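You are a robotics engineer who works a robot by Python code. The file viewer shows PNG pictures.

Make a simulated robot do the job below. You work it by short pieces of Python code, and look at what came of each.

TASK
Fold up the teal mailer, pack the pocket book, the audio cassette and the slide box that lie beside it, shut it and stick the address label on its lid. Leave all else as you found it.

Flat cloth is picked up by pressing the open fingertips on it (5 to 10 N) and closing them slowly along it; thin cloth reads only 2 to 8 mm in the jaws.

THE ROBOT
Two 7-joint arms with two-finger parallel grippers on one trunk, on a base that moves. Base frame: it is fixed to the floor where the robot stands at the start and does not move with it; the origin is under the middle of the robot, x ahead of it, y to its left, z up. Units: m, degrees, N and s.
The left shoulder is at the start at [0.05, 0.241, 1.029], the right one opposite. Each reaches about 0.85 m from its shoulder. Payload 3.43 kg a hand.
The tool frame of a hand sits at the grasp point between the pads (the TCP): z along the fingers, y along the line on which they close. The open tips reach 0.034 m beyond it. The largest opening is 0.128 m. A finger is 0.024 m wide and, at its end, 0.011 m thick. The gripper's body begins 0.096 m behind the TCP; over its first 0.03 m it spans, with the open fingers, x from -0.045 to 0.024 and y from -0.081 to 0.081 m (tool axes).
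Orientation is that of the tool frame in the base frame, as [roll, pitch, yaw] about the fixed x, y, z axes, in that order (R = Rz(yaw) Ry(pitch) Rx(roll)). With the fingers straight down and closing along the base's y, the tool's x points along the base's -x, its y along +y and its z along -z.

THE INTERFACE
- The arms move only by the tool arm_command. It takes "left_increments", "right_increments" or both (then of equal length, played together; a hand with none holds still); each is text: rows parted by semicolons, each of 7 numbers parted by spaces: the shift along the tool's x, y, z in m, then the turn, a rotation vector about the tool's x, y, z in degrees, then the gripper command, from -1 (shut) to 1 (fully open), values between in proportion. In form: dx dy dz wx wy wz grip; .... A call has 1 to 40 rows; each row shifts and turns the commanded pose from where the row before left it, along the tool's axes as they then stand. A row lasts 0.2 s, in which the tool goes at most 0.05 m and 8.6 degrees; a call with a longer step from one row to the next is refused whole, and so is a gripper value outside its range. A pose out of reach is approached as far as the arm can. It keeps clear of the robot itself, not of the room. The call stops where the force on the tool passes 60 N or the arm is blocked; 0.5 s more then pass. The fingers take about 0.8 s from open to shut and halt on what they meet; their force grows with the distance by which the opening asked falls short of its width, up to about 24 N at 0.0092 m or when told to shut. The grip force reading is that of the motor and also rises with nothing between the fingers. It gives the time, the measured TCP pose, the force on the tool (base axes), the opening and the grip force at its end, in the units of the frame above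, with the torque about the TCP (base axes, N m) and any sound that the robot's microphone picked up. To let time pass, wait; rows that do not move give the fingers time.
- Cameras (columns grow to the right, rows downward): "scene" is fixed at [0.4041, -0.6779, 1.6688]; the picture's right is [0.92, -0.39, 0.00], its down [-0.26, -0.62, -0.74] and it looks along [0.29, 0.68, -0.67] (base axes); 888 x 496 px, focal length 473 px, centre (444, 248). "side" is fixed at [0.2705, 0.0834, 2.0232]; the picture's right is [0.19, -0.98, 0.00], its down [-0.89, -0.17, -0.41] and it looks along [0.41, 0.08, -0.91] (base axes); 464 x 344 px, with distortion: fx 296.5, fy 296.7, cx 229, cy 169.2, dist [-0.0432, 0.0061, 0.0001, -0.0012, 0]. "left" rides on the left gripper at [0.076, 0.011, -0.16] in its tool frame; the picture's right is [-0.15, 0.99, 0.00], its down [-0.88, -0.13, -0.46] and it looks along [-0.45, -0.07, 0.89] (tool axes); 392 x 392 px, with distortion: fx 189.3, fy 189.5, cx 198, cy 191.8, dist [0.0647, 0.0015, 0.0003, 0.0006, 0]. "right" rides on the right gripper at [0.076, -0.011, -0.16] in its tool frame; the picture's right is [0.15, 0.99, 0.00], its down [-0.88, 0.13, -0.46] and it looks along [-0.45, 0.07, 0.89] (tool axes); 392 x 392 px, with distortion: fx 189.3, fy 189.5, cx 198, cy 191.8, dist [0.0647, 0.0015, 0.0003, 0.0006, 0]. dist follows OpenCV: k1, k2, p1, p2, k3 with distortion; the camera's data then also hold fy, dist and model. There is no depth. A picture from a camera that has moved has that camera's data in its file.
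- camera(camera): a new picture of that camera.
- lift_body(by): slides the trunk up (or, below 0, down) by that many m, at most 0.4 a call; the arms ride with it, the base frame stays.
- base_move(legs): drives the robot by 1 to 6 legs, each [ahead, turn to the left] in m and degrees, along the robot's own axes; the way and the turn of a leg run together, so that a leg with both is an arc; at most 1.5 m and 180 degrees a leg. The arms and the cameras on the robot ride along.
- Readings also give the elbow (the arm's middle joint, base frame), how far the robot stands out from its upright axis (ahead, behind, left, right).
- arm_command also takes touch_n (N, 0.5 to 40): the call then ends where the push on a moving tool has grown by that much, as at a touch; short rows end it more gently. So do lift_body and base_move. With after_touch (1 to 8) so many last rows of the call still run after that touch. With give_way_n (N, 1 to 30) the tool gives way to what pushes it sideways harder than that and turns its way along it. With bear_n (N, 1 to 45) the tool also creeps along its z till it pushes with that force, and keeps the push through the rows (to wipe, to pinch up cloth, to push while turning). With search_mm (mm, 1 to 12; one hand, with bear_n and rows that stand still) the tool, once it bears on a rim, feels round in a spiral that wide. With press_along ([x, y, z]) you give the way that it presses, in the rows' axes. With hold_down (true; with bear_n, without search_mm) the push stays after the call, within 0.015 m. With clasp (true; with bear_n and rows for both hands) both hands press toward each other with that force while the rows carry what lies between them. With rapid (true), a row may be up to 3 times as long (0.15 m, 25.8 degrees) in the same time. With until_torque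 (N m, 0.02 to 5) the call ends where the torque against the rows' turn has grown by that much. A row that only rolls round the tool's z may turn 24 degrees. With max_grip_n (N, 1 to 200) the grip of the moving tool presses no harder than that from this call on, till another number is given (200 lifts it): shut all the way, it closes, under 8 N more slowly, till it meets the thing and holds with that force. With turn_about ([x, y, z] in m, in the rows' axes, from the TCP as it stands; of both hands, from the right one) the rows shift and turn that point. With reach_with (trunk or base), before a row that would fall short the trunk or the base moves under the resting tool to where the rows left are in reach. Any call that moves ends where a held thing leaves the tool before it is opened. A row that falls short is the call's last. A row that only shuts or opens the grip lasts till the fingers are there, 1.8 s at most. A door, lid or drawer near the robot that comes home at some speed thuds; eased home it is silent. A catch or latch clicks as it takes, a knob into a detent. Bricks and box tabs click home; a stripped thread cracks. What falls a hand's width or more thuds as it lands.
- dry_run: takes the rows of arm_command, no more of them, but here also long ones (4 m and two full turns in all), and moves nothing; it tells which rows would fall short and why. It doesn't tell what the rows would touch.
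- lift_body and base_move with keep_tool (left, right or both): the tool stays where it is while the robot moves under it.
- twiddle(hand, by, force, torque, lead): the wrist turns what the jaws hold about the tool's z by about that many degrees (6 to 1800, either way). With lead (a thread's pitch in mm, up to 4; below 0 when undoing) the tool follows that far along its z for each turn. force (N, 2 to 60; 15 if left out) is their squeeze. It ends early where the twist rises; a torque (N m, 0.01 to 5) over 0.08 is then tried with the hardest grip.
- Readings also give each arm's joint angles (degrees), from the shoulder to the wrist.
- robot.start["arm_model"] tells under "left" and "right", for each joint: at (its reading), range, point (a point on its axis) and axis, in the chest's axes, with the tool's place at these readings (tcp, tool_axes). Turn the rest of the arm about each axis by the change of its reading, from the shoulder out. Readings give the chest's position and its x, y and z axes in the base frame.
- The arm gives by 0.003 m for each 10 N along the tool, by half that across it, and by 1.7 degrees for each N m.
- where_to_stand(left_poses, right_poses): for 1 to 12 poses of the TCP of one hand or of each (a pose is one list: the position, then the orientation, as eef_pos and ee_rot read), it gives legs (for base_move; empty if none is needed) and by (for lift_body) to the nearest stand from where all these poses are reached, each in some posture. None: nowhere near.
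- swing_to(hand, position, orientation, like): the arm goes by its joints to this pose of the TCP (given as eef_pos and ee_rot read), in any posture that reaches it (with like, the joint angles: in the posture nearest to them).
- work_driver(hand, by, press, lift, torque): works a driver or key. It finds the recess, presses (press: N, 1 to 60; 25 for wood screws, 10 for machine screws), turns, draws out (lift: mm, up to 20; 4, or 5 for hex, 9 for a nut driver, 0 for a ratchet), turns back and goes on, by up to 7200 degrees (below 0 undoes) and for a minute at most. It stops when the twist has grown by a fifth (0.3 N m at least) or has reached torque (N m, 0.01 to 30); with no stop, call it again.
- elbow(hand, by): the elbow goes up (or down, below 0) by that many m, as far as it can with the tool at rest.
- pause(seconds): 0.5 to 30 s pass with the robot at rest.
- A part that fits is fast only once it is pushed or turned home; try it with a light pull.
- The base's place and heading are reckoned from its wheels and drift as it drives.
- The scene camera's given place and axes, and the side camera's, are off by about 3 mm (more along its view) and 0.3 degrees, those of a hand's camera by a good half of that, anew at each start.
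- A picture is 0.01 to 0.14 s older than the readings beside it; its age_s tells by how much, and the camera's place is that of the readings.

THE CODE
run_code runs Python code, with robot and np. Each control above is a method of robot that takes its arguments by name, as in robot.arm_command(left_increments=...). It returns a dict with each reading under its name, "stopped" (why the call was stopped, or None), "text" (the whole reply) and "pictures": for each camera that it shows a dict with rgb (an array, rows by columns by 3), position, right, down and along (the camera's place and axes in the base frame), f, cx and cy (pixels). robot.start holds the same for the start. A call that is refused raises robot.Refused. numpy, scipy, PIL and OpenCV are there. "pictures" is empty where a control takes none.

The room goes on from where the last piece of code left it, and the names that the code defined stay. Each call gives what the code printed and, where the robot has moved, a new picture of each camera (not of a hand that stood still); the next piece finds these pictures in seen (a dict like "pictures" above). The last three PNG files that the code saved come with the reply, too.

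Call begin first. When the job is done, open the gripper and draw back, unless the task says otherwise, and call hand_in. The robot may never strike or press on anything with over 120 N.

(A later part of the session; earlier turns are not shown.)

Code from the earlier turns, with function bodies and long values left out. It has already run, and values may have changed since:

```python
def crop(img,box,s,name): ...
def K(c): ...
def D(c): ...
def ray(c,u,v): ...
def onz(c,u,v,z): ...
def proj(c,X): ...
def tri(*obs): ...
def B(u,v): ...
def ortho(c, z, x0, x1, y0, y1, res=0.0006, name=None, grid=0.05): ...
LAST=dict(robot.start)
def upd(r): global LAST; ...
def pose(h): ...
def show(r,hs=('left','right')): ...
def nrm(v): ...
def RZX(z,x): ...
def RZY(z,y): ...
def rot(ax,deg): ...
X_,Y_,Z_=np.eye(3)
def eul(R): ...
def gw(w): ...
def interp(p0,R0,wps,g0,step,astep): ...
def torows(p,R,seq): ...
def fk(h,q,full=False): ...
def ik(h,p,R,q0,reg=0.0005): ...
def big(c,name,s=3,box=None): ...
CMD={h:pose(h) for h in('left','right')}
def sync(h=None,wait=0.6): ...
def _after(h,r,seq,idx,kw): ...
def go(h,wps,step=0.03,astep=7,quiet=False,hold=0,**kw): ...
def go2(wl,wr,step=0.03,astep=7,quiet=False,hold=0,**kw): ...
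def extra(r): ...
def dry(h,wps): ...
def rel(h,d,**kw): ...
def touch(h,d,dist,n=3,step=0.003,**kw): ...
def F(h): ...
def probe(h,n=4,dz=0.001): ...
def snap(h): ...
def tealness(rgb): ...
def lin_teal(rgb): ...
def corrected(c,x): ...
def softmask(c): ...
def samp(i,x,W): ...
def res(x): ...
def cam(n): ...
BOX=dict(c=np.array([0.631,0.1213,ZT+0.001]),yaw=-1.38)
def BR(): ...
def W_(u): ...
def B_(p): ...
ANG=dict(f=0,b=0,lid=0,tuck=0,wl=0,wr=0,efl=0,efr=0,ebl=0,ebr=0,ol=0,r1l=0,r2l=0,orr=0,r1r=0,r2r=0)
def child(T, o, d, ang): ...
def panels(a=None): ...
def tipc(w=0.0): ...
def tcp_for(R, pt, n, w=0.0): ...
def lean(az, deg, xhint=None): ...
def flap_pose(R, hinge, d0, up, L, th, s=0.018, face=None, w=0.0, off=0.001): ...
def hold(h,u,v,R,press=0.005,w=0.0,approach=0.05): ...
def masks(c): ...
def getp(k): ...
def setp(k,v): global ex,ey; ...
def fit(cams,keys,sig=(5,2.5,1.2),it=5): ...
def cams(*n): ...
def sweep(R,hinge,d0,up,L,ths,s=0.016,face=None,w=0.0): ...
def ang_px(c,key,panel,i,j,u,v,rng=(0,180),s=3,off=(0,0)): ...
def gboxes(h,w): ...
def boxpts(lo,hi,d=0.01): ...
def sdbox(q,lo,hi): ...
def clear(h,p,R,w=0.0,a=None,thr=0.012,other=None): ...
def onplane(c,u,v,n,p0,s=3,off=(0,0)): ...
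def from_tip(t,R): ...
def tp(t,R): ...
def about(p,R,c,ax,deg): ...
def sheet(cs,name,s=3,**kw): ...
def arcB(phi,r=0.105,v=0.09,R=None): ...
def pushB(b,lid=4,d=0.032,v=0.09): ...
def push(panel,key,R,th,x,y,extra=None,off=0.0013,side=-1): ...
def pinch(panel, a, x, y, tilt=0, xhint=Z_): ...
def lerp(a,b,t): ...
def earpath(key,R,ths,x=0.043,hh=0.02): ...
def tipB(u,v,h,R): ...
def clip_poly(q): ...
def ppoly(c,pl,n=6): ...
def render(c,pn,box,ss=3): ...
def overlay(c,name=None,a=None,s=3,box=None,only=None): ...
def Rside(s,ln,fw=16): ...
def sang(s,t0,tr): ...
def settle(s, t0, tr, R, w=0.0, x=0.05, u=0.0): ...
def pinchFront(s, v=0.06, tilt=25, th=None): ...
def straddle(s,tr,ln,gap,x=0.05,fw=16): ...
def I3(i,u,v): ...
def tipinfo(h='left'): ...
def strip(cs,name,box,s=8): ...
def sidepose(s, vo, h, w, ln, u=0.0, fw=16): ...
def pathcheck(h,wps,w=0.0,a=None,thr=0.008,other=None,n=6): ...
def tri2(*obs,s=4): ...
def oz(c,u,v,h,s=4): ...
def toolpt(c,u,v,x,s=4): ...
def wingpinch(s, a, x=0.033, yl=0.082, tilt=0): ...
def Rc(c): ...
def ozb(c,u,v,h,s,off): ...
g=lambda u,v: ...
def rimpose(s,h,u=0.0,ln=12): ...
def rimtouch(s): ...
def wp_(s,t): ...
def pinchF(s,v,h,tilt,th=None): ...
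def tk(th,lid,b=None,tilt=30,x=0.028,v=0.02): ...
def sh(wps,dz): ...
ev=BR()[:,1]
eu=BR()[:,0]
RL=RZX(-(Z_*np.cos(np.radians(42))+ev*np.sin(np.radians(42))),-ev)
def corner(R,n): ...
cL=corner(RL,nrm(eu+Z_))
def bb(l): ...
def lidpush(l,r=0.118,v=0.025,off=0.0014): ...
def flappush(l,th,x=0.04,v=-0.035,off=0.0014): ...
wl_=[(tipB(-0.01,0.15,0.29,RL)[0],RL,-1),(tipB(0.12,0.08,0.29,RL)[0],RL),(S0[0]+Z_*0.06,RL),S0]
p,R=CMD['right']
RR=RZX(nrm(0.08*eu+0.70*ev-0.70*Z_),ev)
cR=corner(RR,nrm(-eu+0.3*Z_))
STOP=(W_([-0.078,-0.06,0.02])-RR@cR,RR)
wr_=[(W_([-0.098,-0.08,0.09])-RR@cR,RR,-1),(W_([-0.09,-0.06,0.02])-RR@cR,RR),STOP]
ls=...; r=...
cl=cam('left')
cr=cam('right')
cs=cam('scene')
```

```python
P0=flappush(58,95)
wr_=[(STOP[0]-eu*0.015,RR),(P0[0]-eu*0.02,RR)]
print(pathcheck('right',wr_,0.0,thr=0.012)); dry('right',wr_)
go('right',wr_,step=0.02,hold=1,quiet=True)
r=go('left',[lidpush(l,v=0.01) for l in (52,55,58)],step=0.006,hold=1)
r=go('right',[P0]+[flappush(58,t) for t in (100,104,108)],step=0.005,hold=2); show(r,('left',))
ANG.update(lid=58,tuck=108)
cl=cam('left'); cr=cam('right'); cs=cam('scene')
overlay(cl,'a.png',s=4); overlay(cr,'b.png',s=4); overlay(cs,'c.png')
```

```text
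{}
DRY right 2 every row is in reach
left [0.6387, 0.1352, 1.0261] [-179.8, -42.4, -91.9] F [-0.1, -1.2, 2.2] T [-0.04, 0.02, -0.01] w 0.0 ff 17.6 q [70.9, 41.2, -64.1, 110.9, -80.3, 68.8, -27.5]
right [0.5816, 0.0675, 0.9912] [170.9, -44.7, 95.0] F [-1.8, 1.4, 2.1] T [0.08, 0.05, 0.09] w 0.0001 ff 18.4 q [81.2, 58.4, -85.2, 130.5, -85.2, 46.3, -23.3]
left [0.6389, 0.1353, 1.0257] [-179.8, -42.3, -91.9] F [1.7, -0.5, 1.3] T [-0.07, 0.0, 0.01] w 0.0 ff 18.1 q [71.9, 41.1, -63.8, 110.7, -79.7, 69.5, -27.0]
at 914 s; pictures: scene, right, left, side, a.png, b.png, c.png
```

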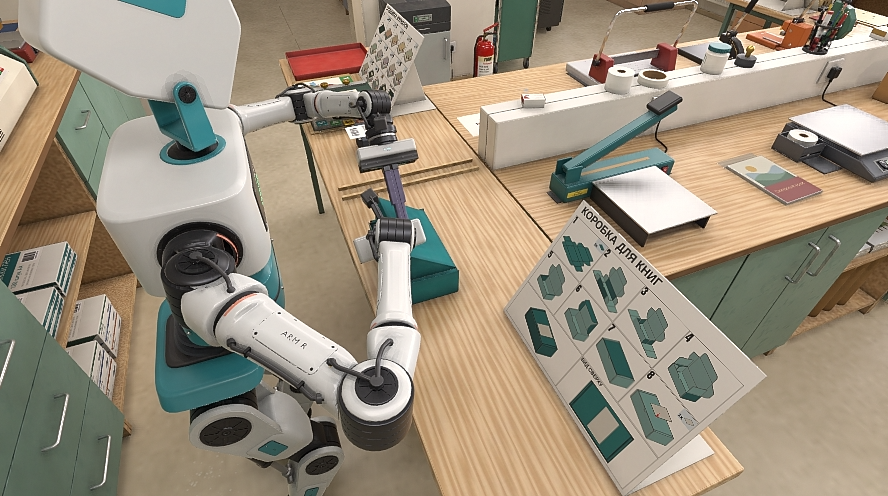

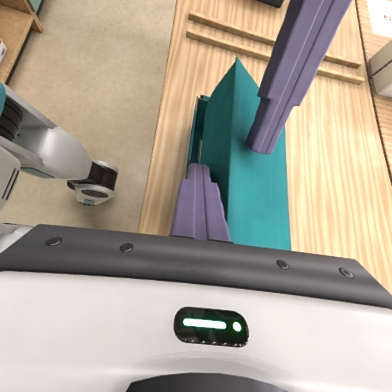

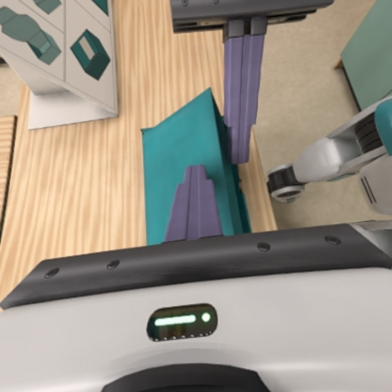

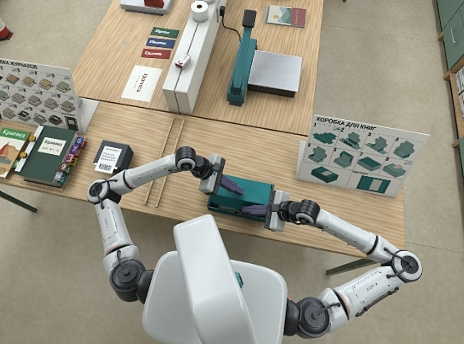

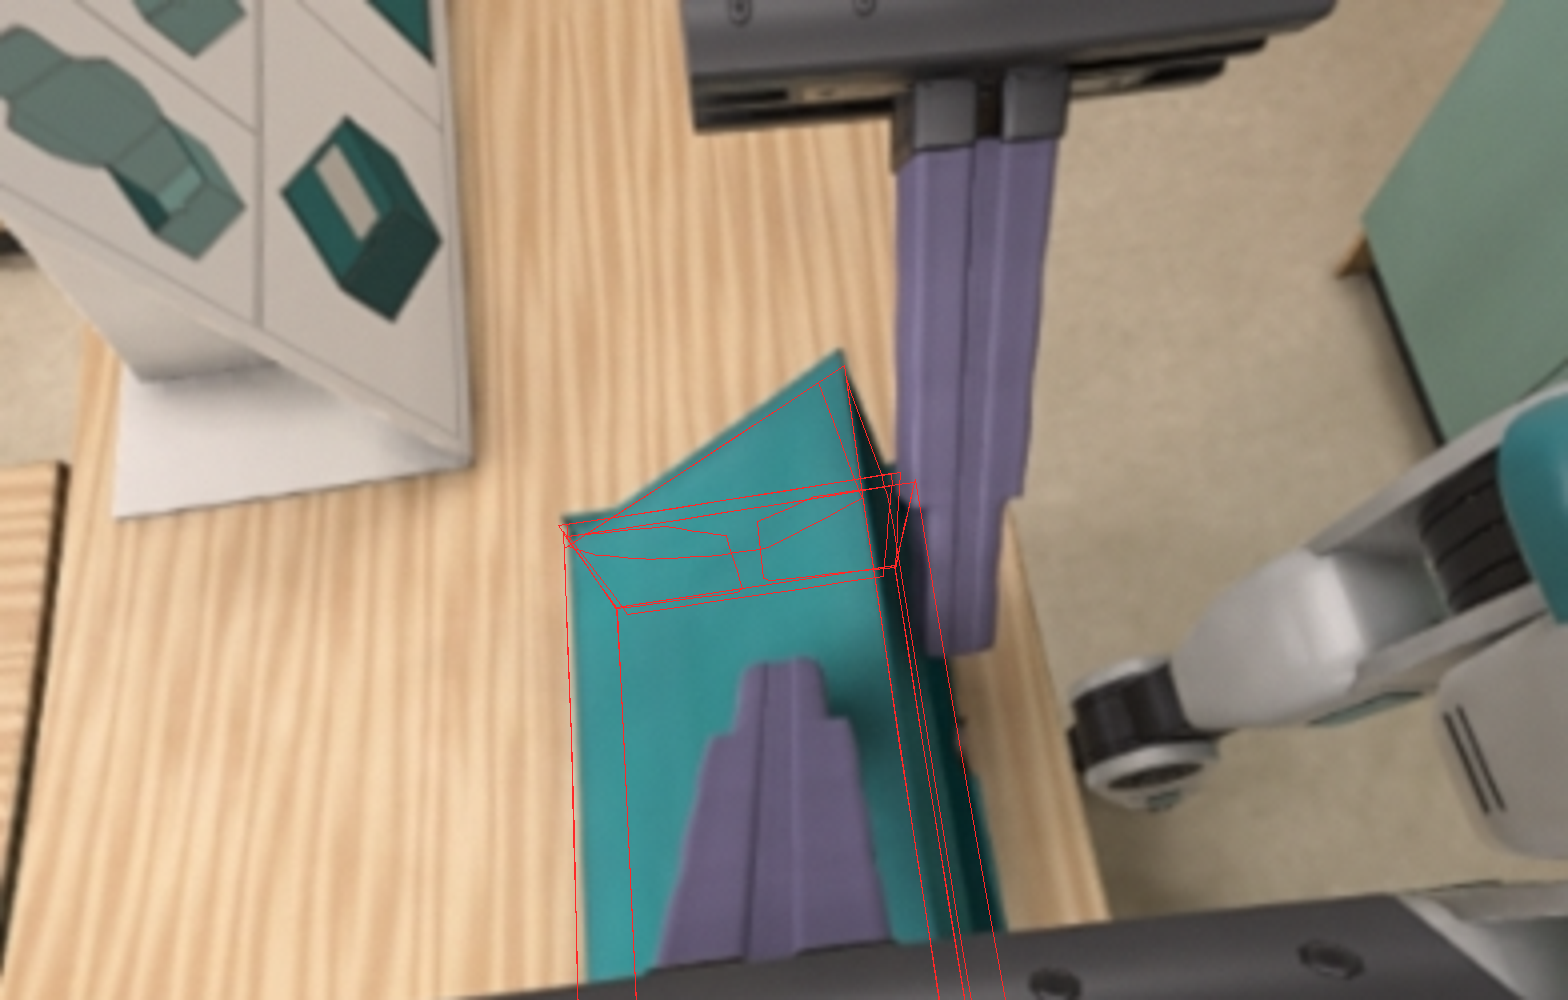

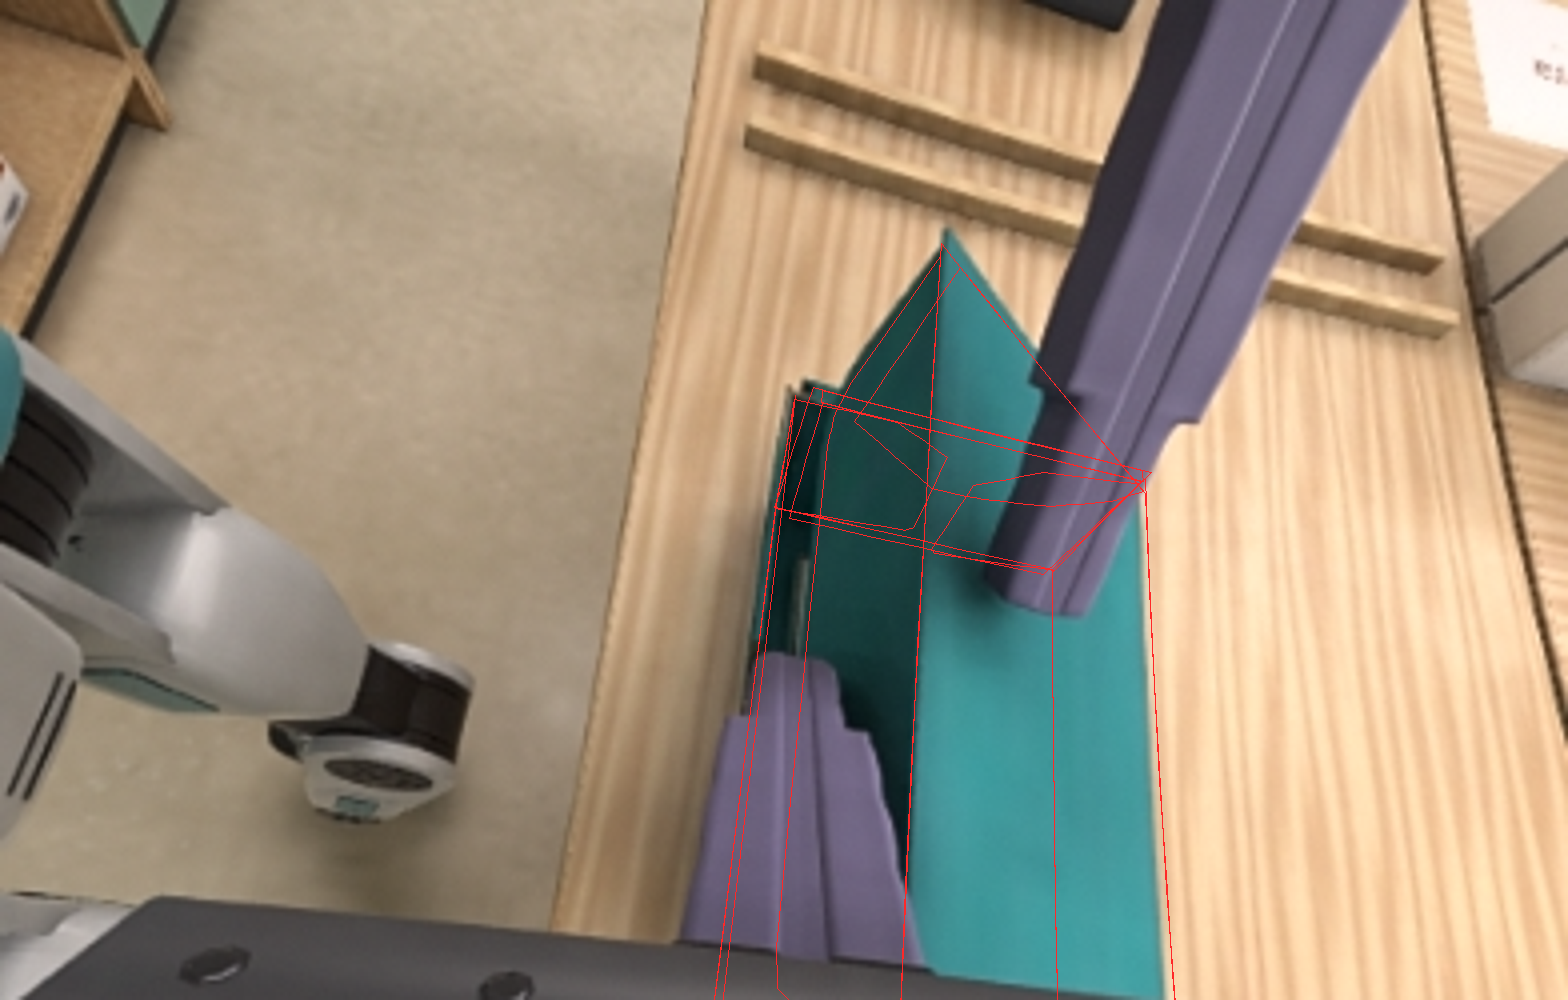

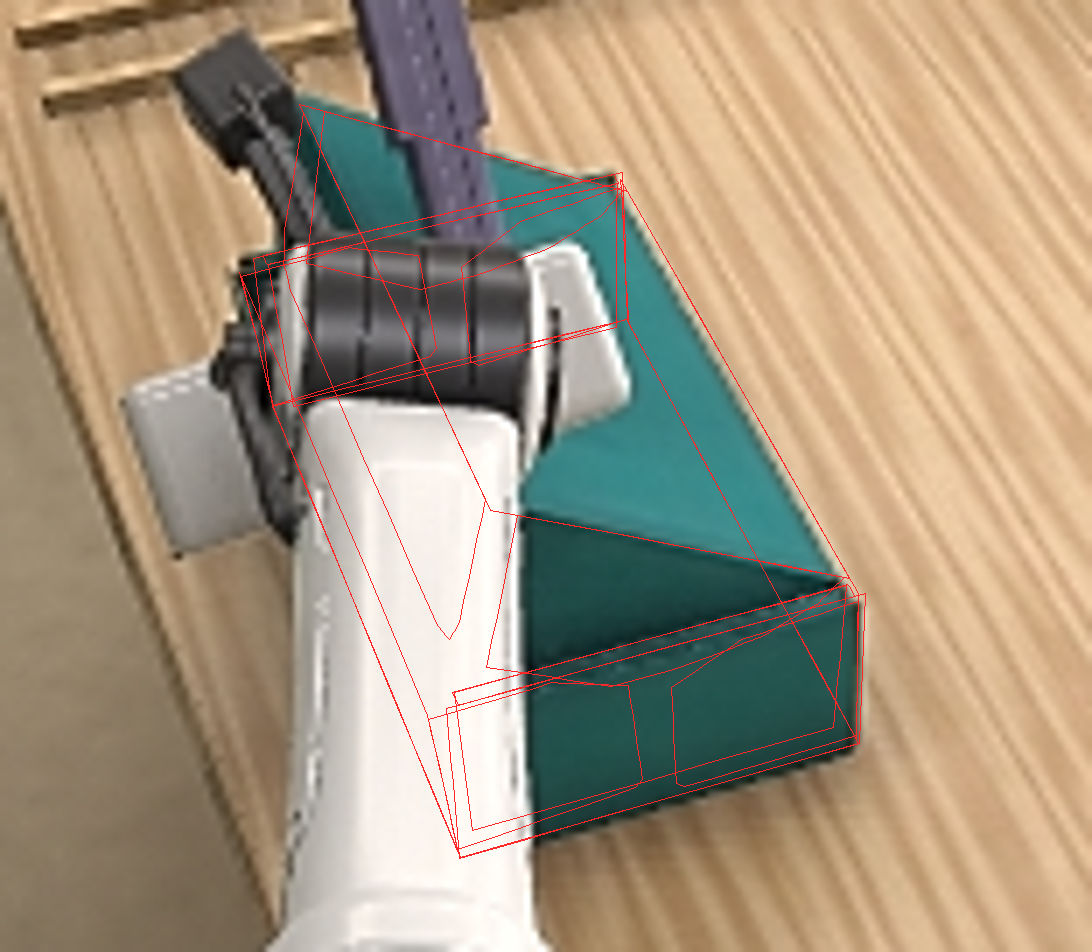

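```python
ls=[(60,108),(62,107.5),(64,107),(66,106.5),(68,106)]
go2([lidpush(l,v=0.01) for l,t in ls],[flappush(l,t) for l,t in ls],step=0.006,hold=1)
r=go('right',[(CMD['right'][0]-eu*0.02+Z_*0.004,RR)],step=0.006,hold=1)
r=go('left',[lidpush(l,v=0.01) for l in (71,74,77,80)],step=0.006,hold=1)
ANG.update(lid=80,tuck=96)
cl=cam('left'); cr=cam('right')
overlay(cl,'a.png',s=4,only=['f','floor']); overlay(cr,'b.png',s=4,only=['f','floor'])
```

```text
left [0.6286, 0.1358, 1.0067] [-179.9, -42.2, -91.9] F [0.7, 2.4, 2.0] T [0.06, 0.03, -0.03] w 0.0 ff 17.7 q [69.5, 42.2, -64.8, 113.0, -81.7, 67.6, -26.7]
right [0.5754, 0.0691, 0.9698] [170.8, -44.6, 94.8] F [-2.1, -0.3, 0.1] T [0.01, 0.05, 0.05] w 0.0001 ff 18.6 q [78.4, 58.4, -87.0, 131.1, -89.5, 44.2, -22.6]
right [0.5563, 0.0683, 0.9742] [170.7, -44.6, 94.9] F [0.2, -0.3, 0.4] T [-0.01, -0.02, 0.01] w 0.0001 ff 19.0 q [78.5, 60.0, -86.8, 135.5, -92.3, 44.3, -18.6]
left [0.6223, 0.138, 0.9832] [-179.7, -42.4, -91.8] F [1.0, 0.3, 1.5] T [0.01, -0.03, 0.03] w 0.0 ff 18.4 q [66.6, 43.3, -66.1, 114.6, -84.2, 65.1, -27.3]
at 918 s; pictures: scene, right, left, side, a.png, b.png
```

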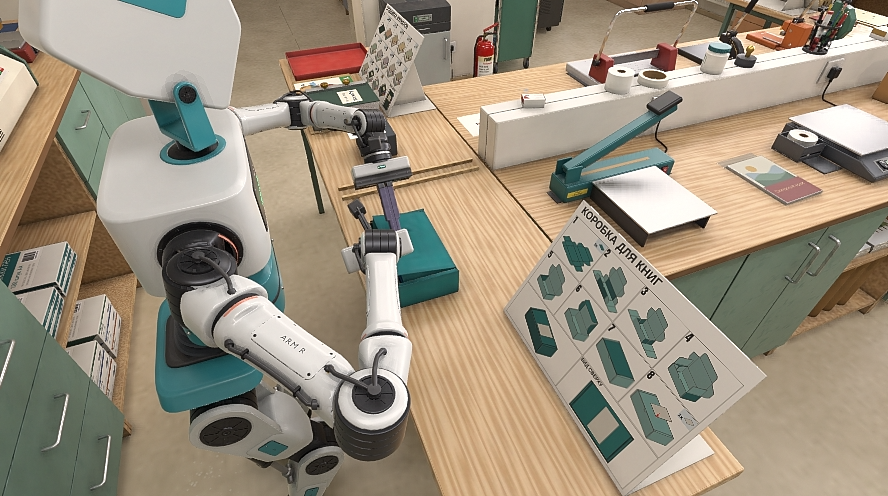

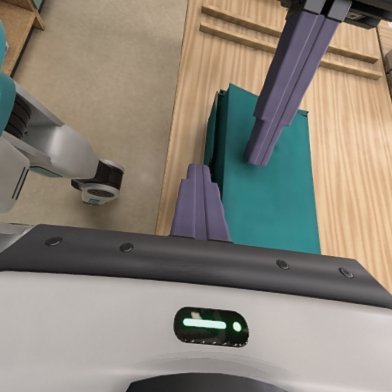

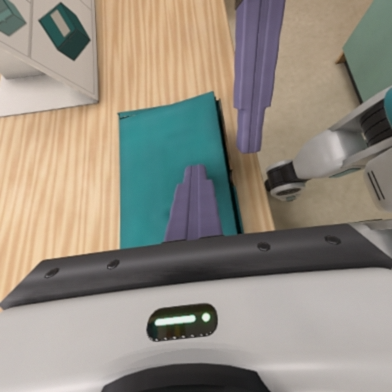

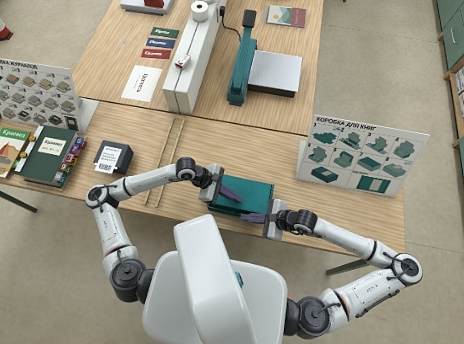

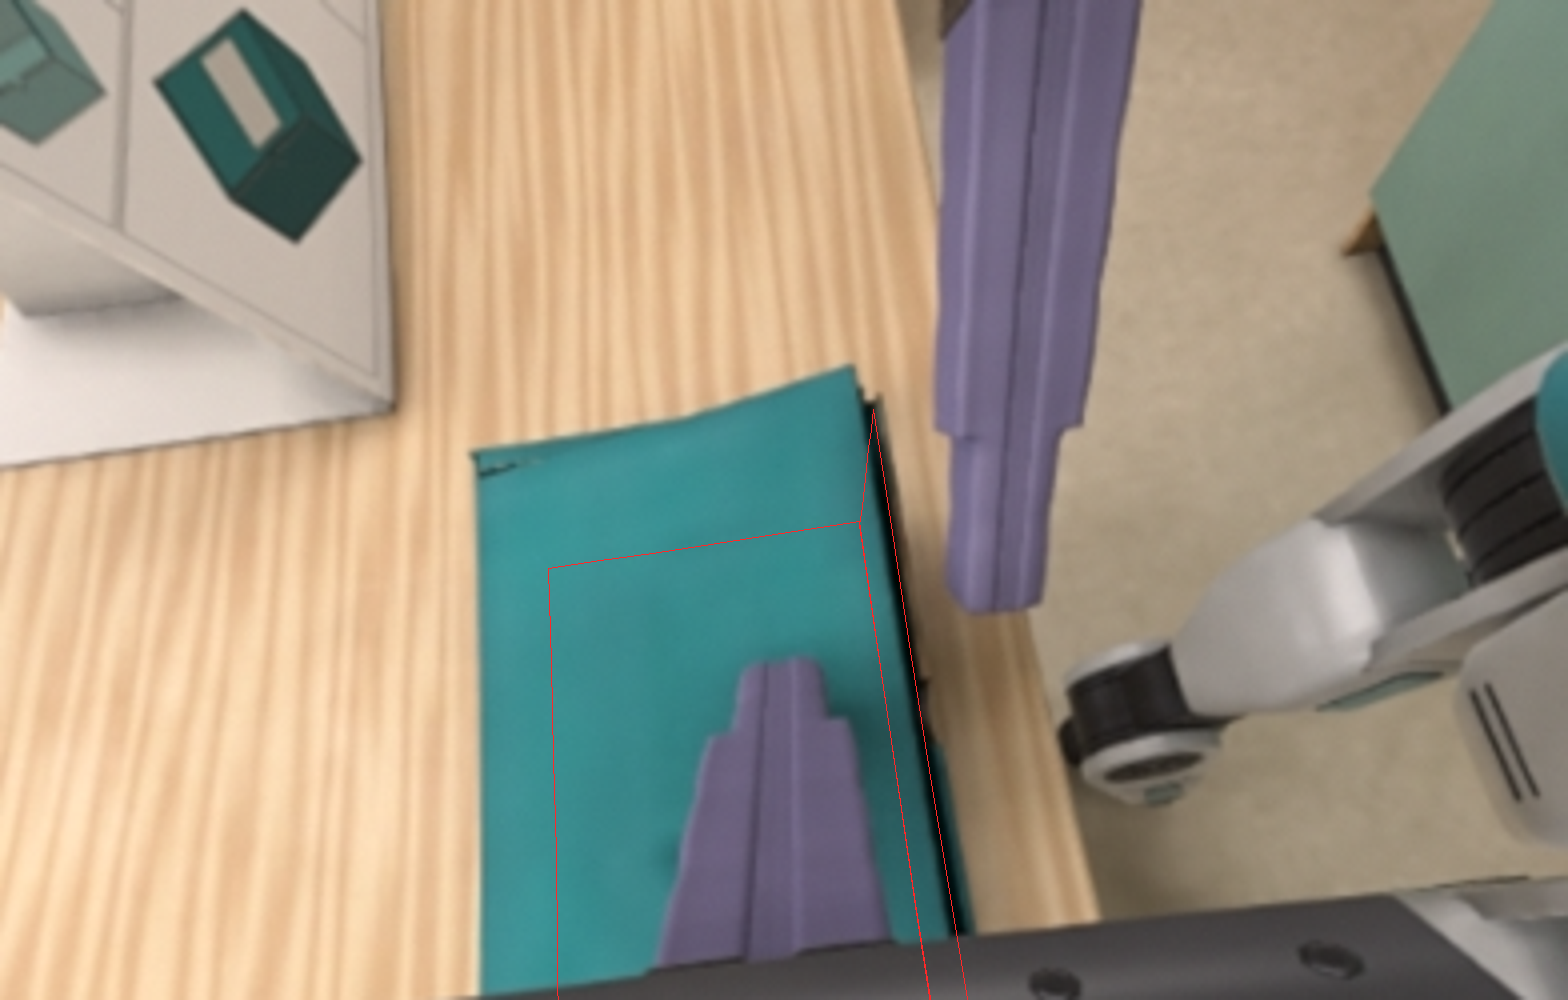

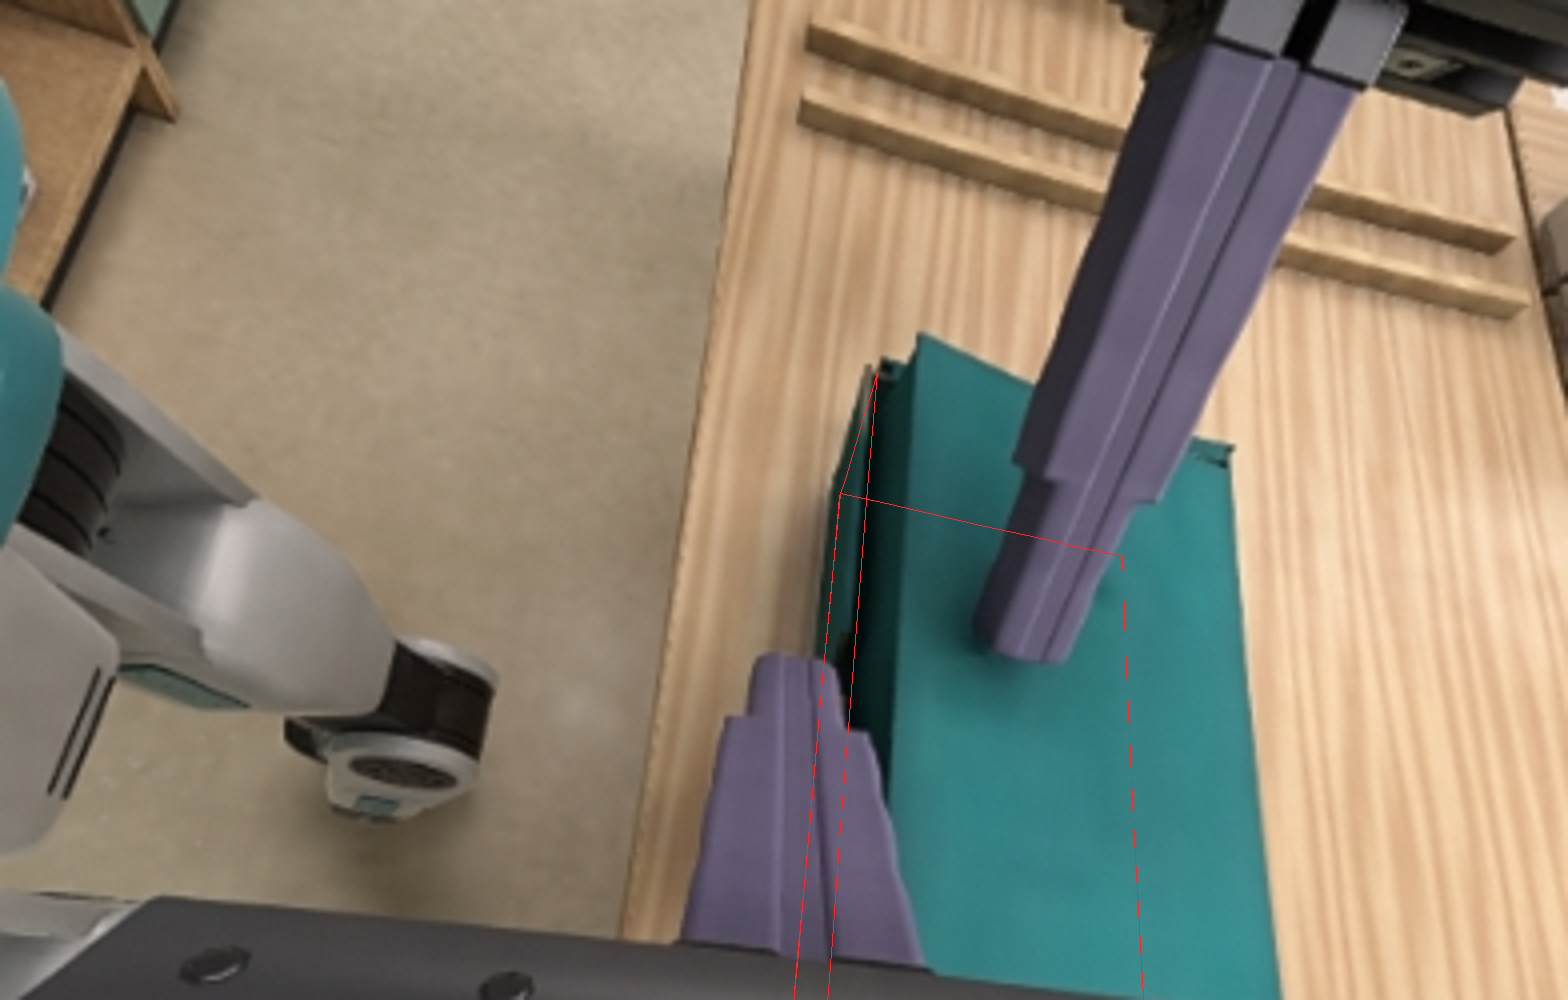

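```python
import inspect
print(BOX, ANG)
print(RL,RR,cL,cR)
from PIL import Image
for n in ['scene','left','right']:
    c=cam(n)
    im=Image.fromarray(c['rgb']); s=2 if n=='scene' else 3
    im.resize((im.width*s,im.height*s),Image.LANCZOS).save(f'{n}.png')
```

```text
{'c': array([0.6585, 0.1137, 0.8607]), 'yaw': -1.7} {'f': 85, 'b': 91, 'lid': 80, 'tuck': 96, 'wl': np.float64(92.50428812520937), 'wr': np.float64(90.71667995927625), 'efl': 90, 'efr': 90, 'ebl': 94, 'ebr': 90, 'ol': 90, 'r1l': 89.5, 'r2l': 89.5, 'orr': 90, 'r1r': 89.5, 'r2r': 89.5}
[[-0.022  -0.9996 -0.0199]
 [-0.7428  0.0297 -0.6688]
 [ 0.6691  0.     -0.7431]] [[-0.0589  0.9931  0.1014]
 [ 0.7115 -0.0295  0.7021]
 [ 0.7003  0.1135 -0.7048]] [-0.012  0.011  0.034] [-0.012  0.011  0.034]
at 918 s; pictures: scene.png, left.png, right.png
```

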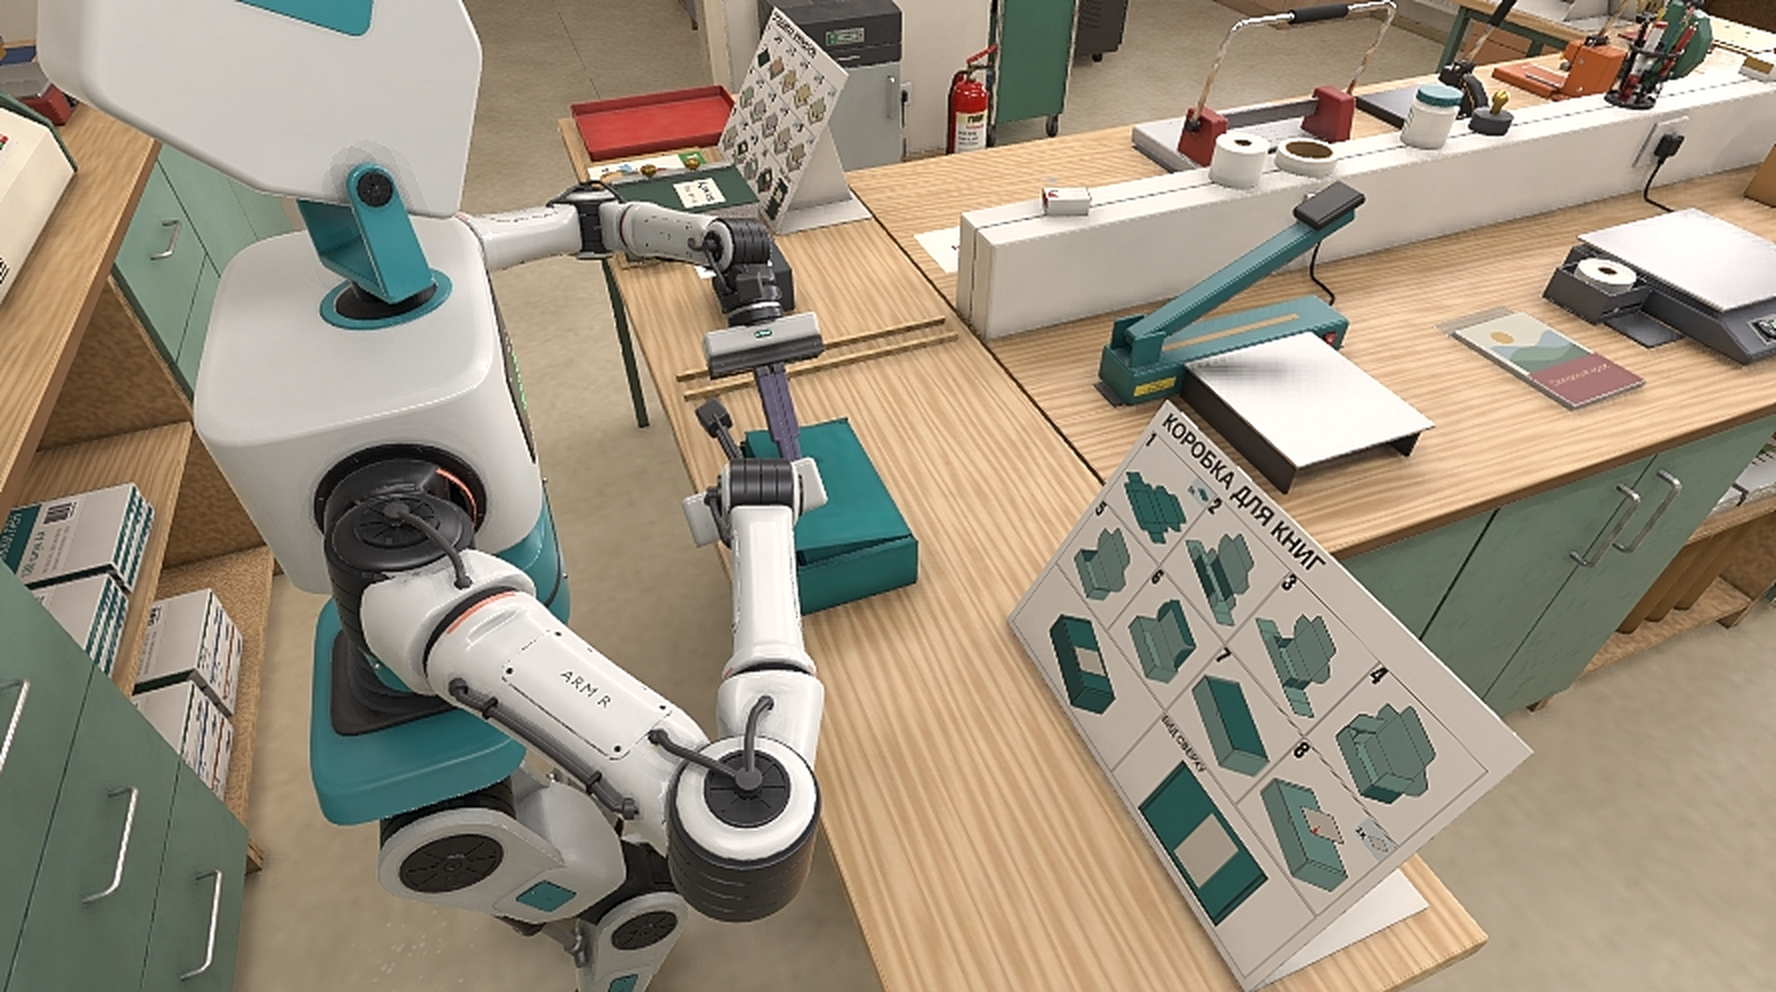

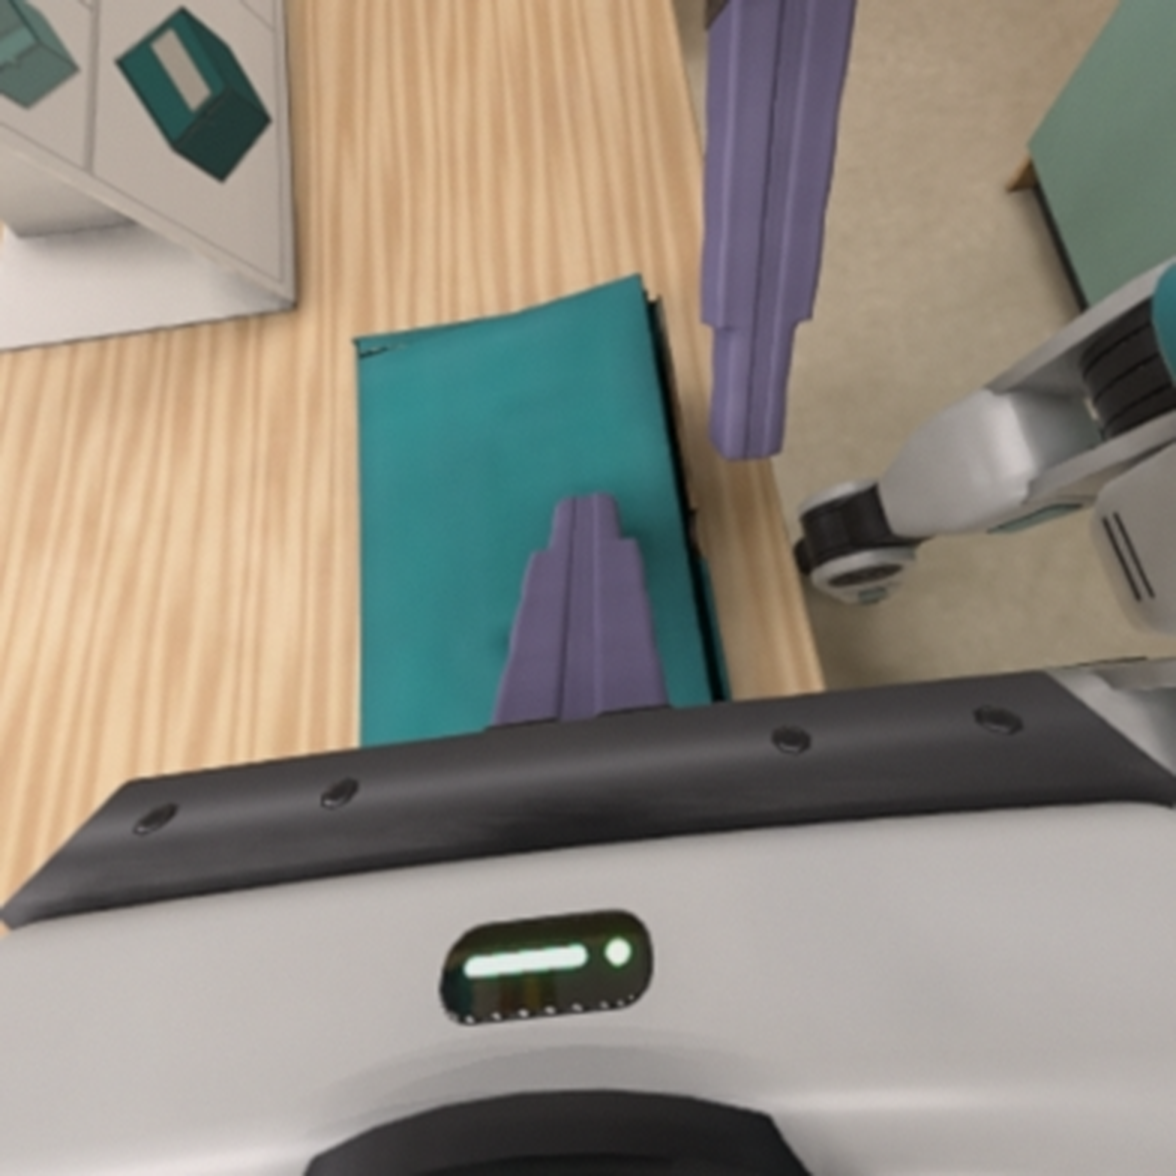

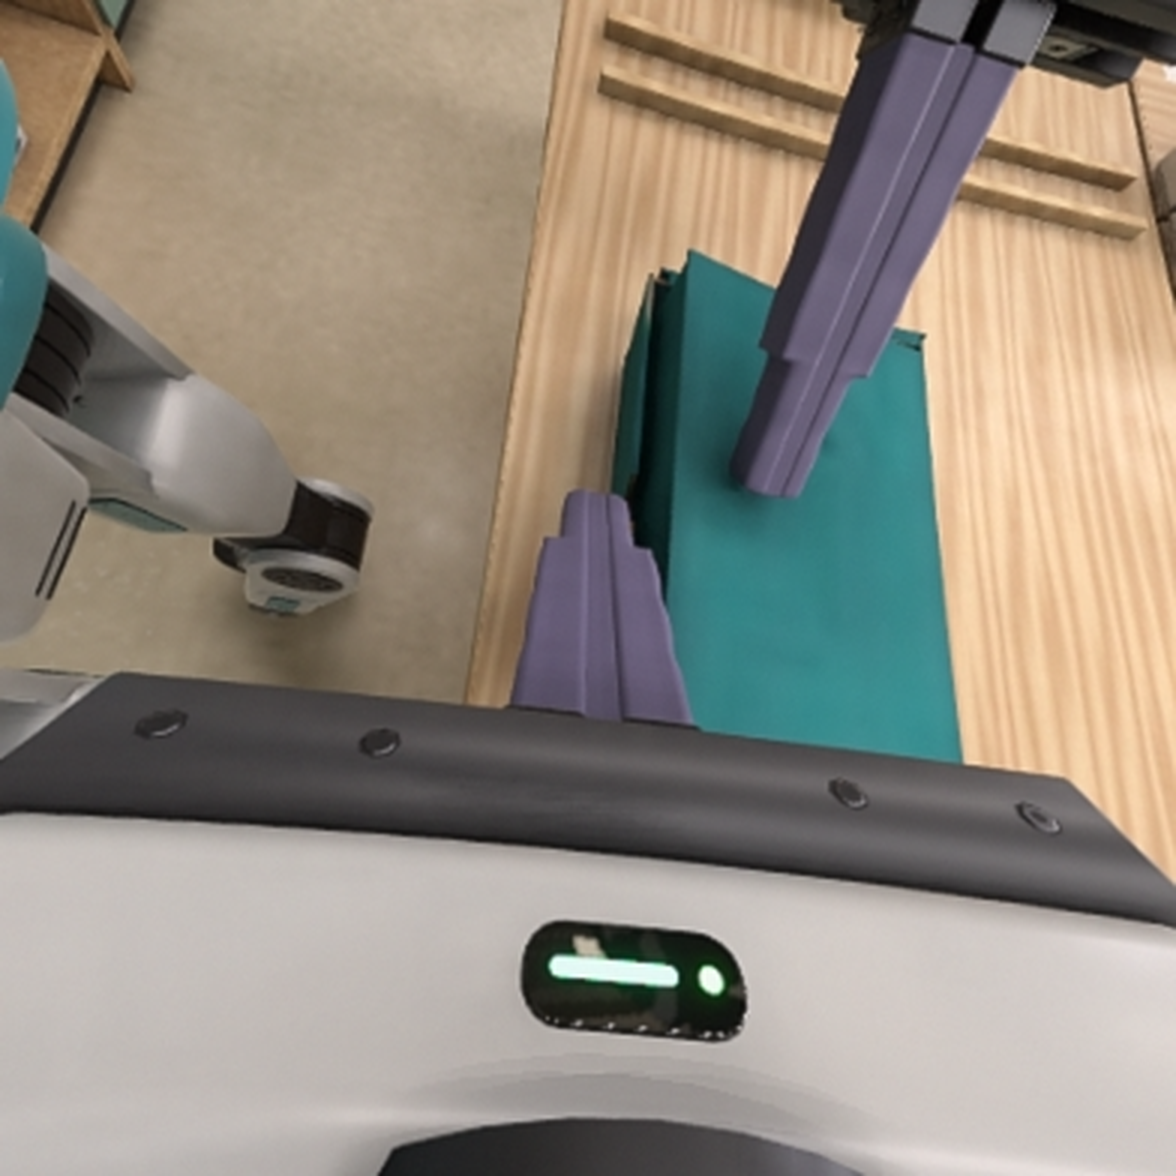

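```python
r=upd(robot.pause(seconds=0.5)); show(r)
for l in [83,85.5,87.5]:
    r=go('left',[lidpush(l,v=0.01)],step=0.003,touch_n=8,hold=2,quiet=True)
    print(l, r['left_eef_pos'], r['left_force'], r['stopped'])
    if r['stopped']: break
ANG['lid']=l
overlay(cam('right'),'a.png',s=4)
overlay(cam('scene'),'b.png')
```

```text
left [0.6221, 0.1378, 0.9834] [-179.8, -42.2, -91.9] F [1.3, 0.6, 2.4] T [0.01, -0.02, 0.04] w 0.0 ff 18.1 q [66.7, 43.3, -66.1, 114.6, -84.2, 65.2, -27.3]
right [0.5565, 0.0684, 0.9739] [170.8, -44.6, 94.9] F [-0.4, -0.6, 0.8] T [0.03, 0.02, 0.02] w 0.0001 ff 18.9 q [78.5, 60.0, -86.8, 135.5, -92.3, 44.3, -18.6]
83 [0.6212, 0.137, 0.9787] [1.3, -1.1, 1.6] None
85.5 [0.6219, 0.1387, 0.9732] [-0.2, 0.1, 2.2] None
87.5 [0.6206, 0.1375, 0.9681] [0.0, -0.3, 1.1] None
at 922 s; pictures: scene, left, side, a.png, b.png
```

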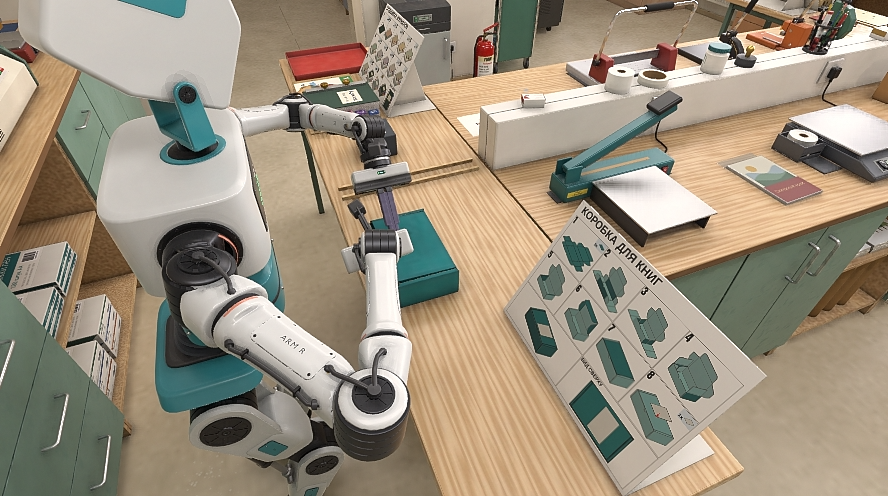

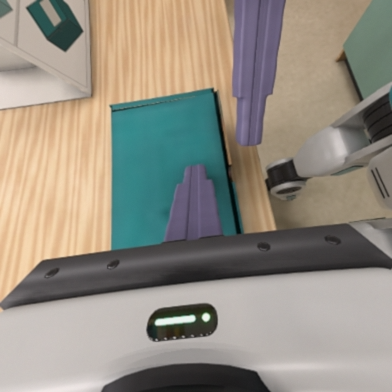

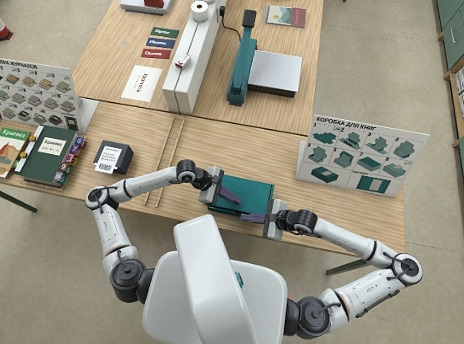

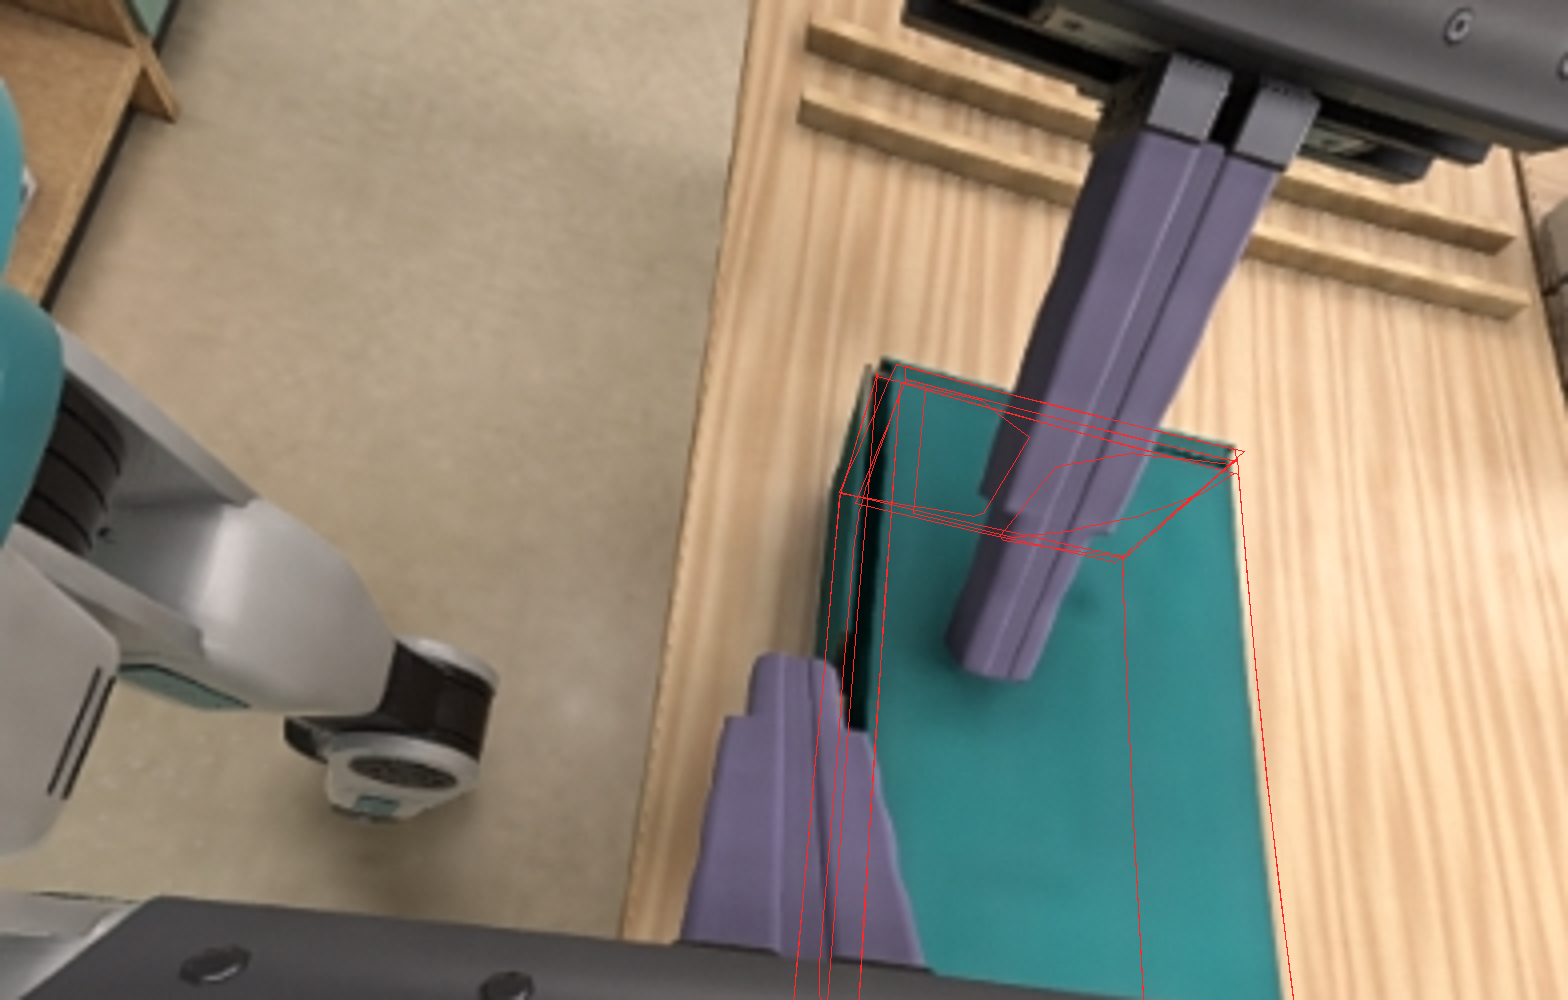

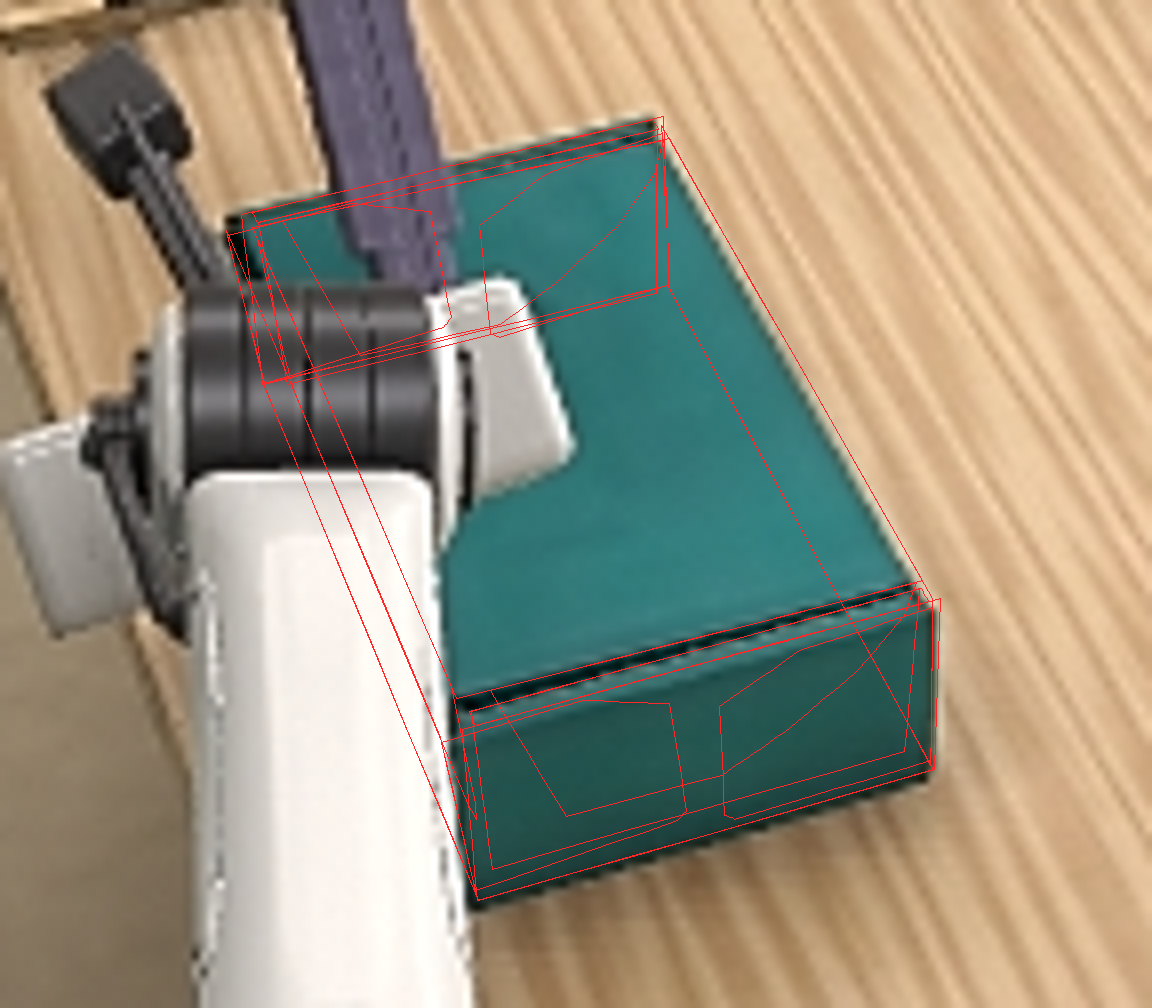

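```python
for l in [89,90,91]:
    r=go('left',[lidpush(l,v=0.01)],step=0.002,touch_n=8,hold=3,quiet=True)
    print(l, r['left_eef_pos'], r['left_force'], r['stopped'], np.round(B_(pose('left')[0]+pose('left')[1]@cL)*1000,1))
    if r['stopped']: break
ANG['lid']=l
big(cam('right'),'a.png',s=7,box=(170,60,340,250))
big(cam('left'),'b.png',s=7,box=(90,60,290,250))
```

```text
89 [0.6195, 0.1394, 0.9662] [-0.5, -0.8, 1.7] None [-50.7  10.4  72.3]
90 [0.6204, 0.1385, 0.9645] [0.3, 0.6, 1.1] None [-49.7   9.7  70.5]
91 [0.6208, 0.1381, 0.9613] [-1.1, 0.3, 1.6] None [-49.4   9.3  67.4]
at 926 s; pictures: scene, left, side, a.png, b.png
```

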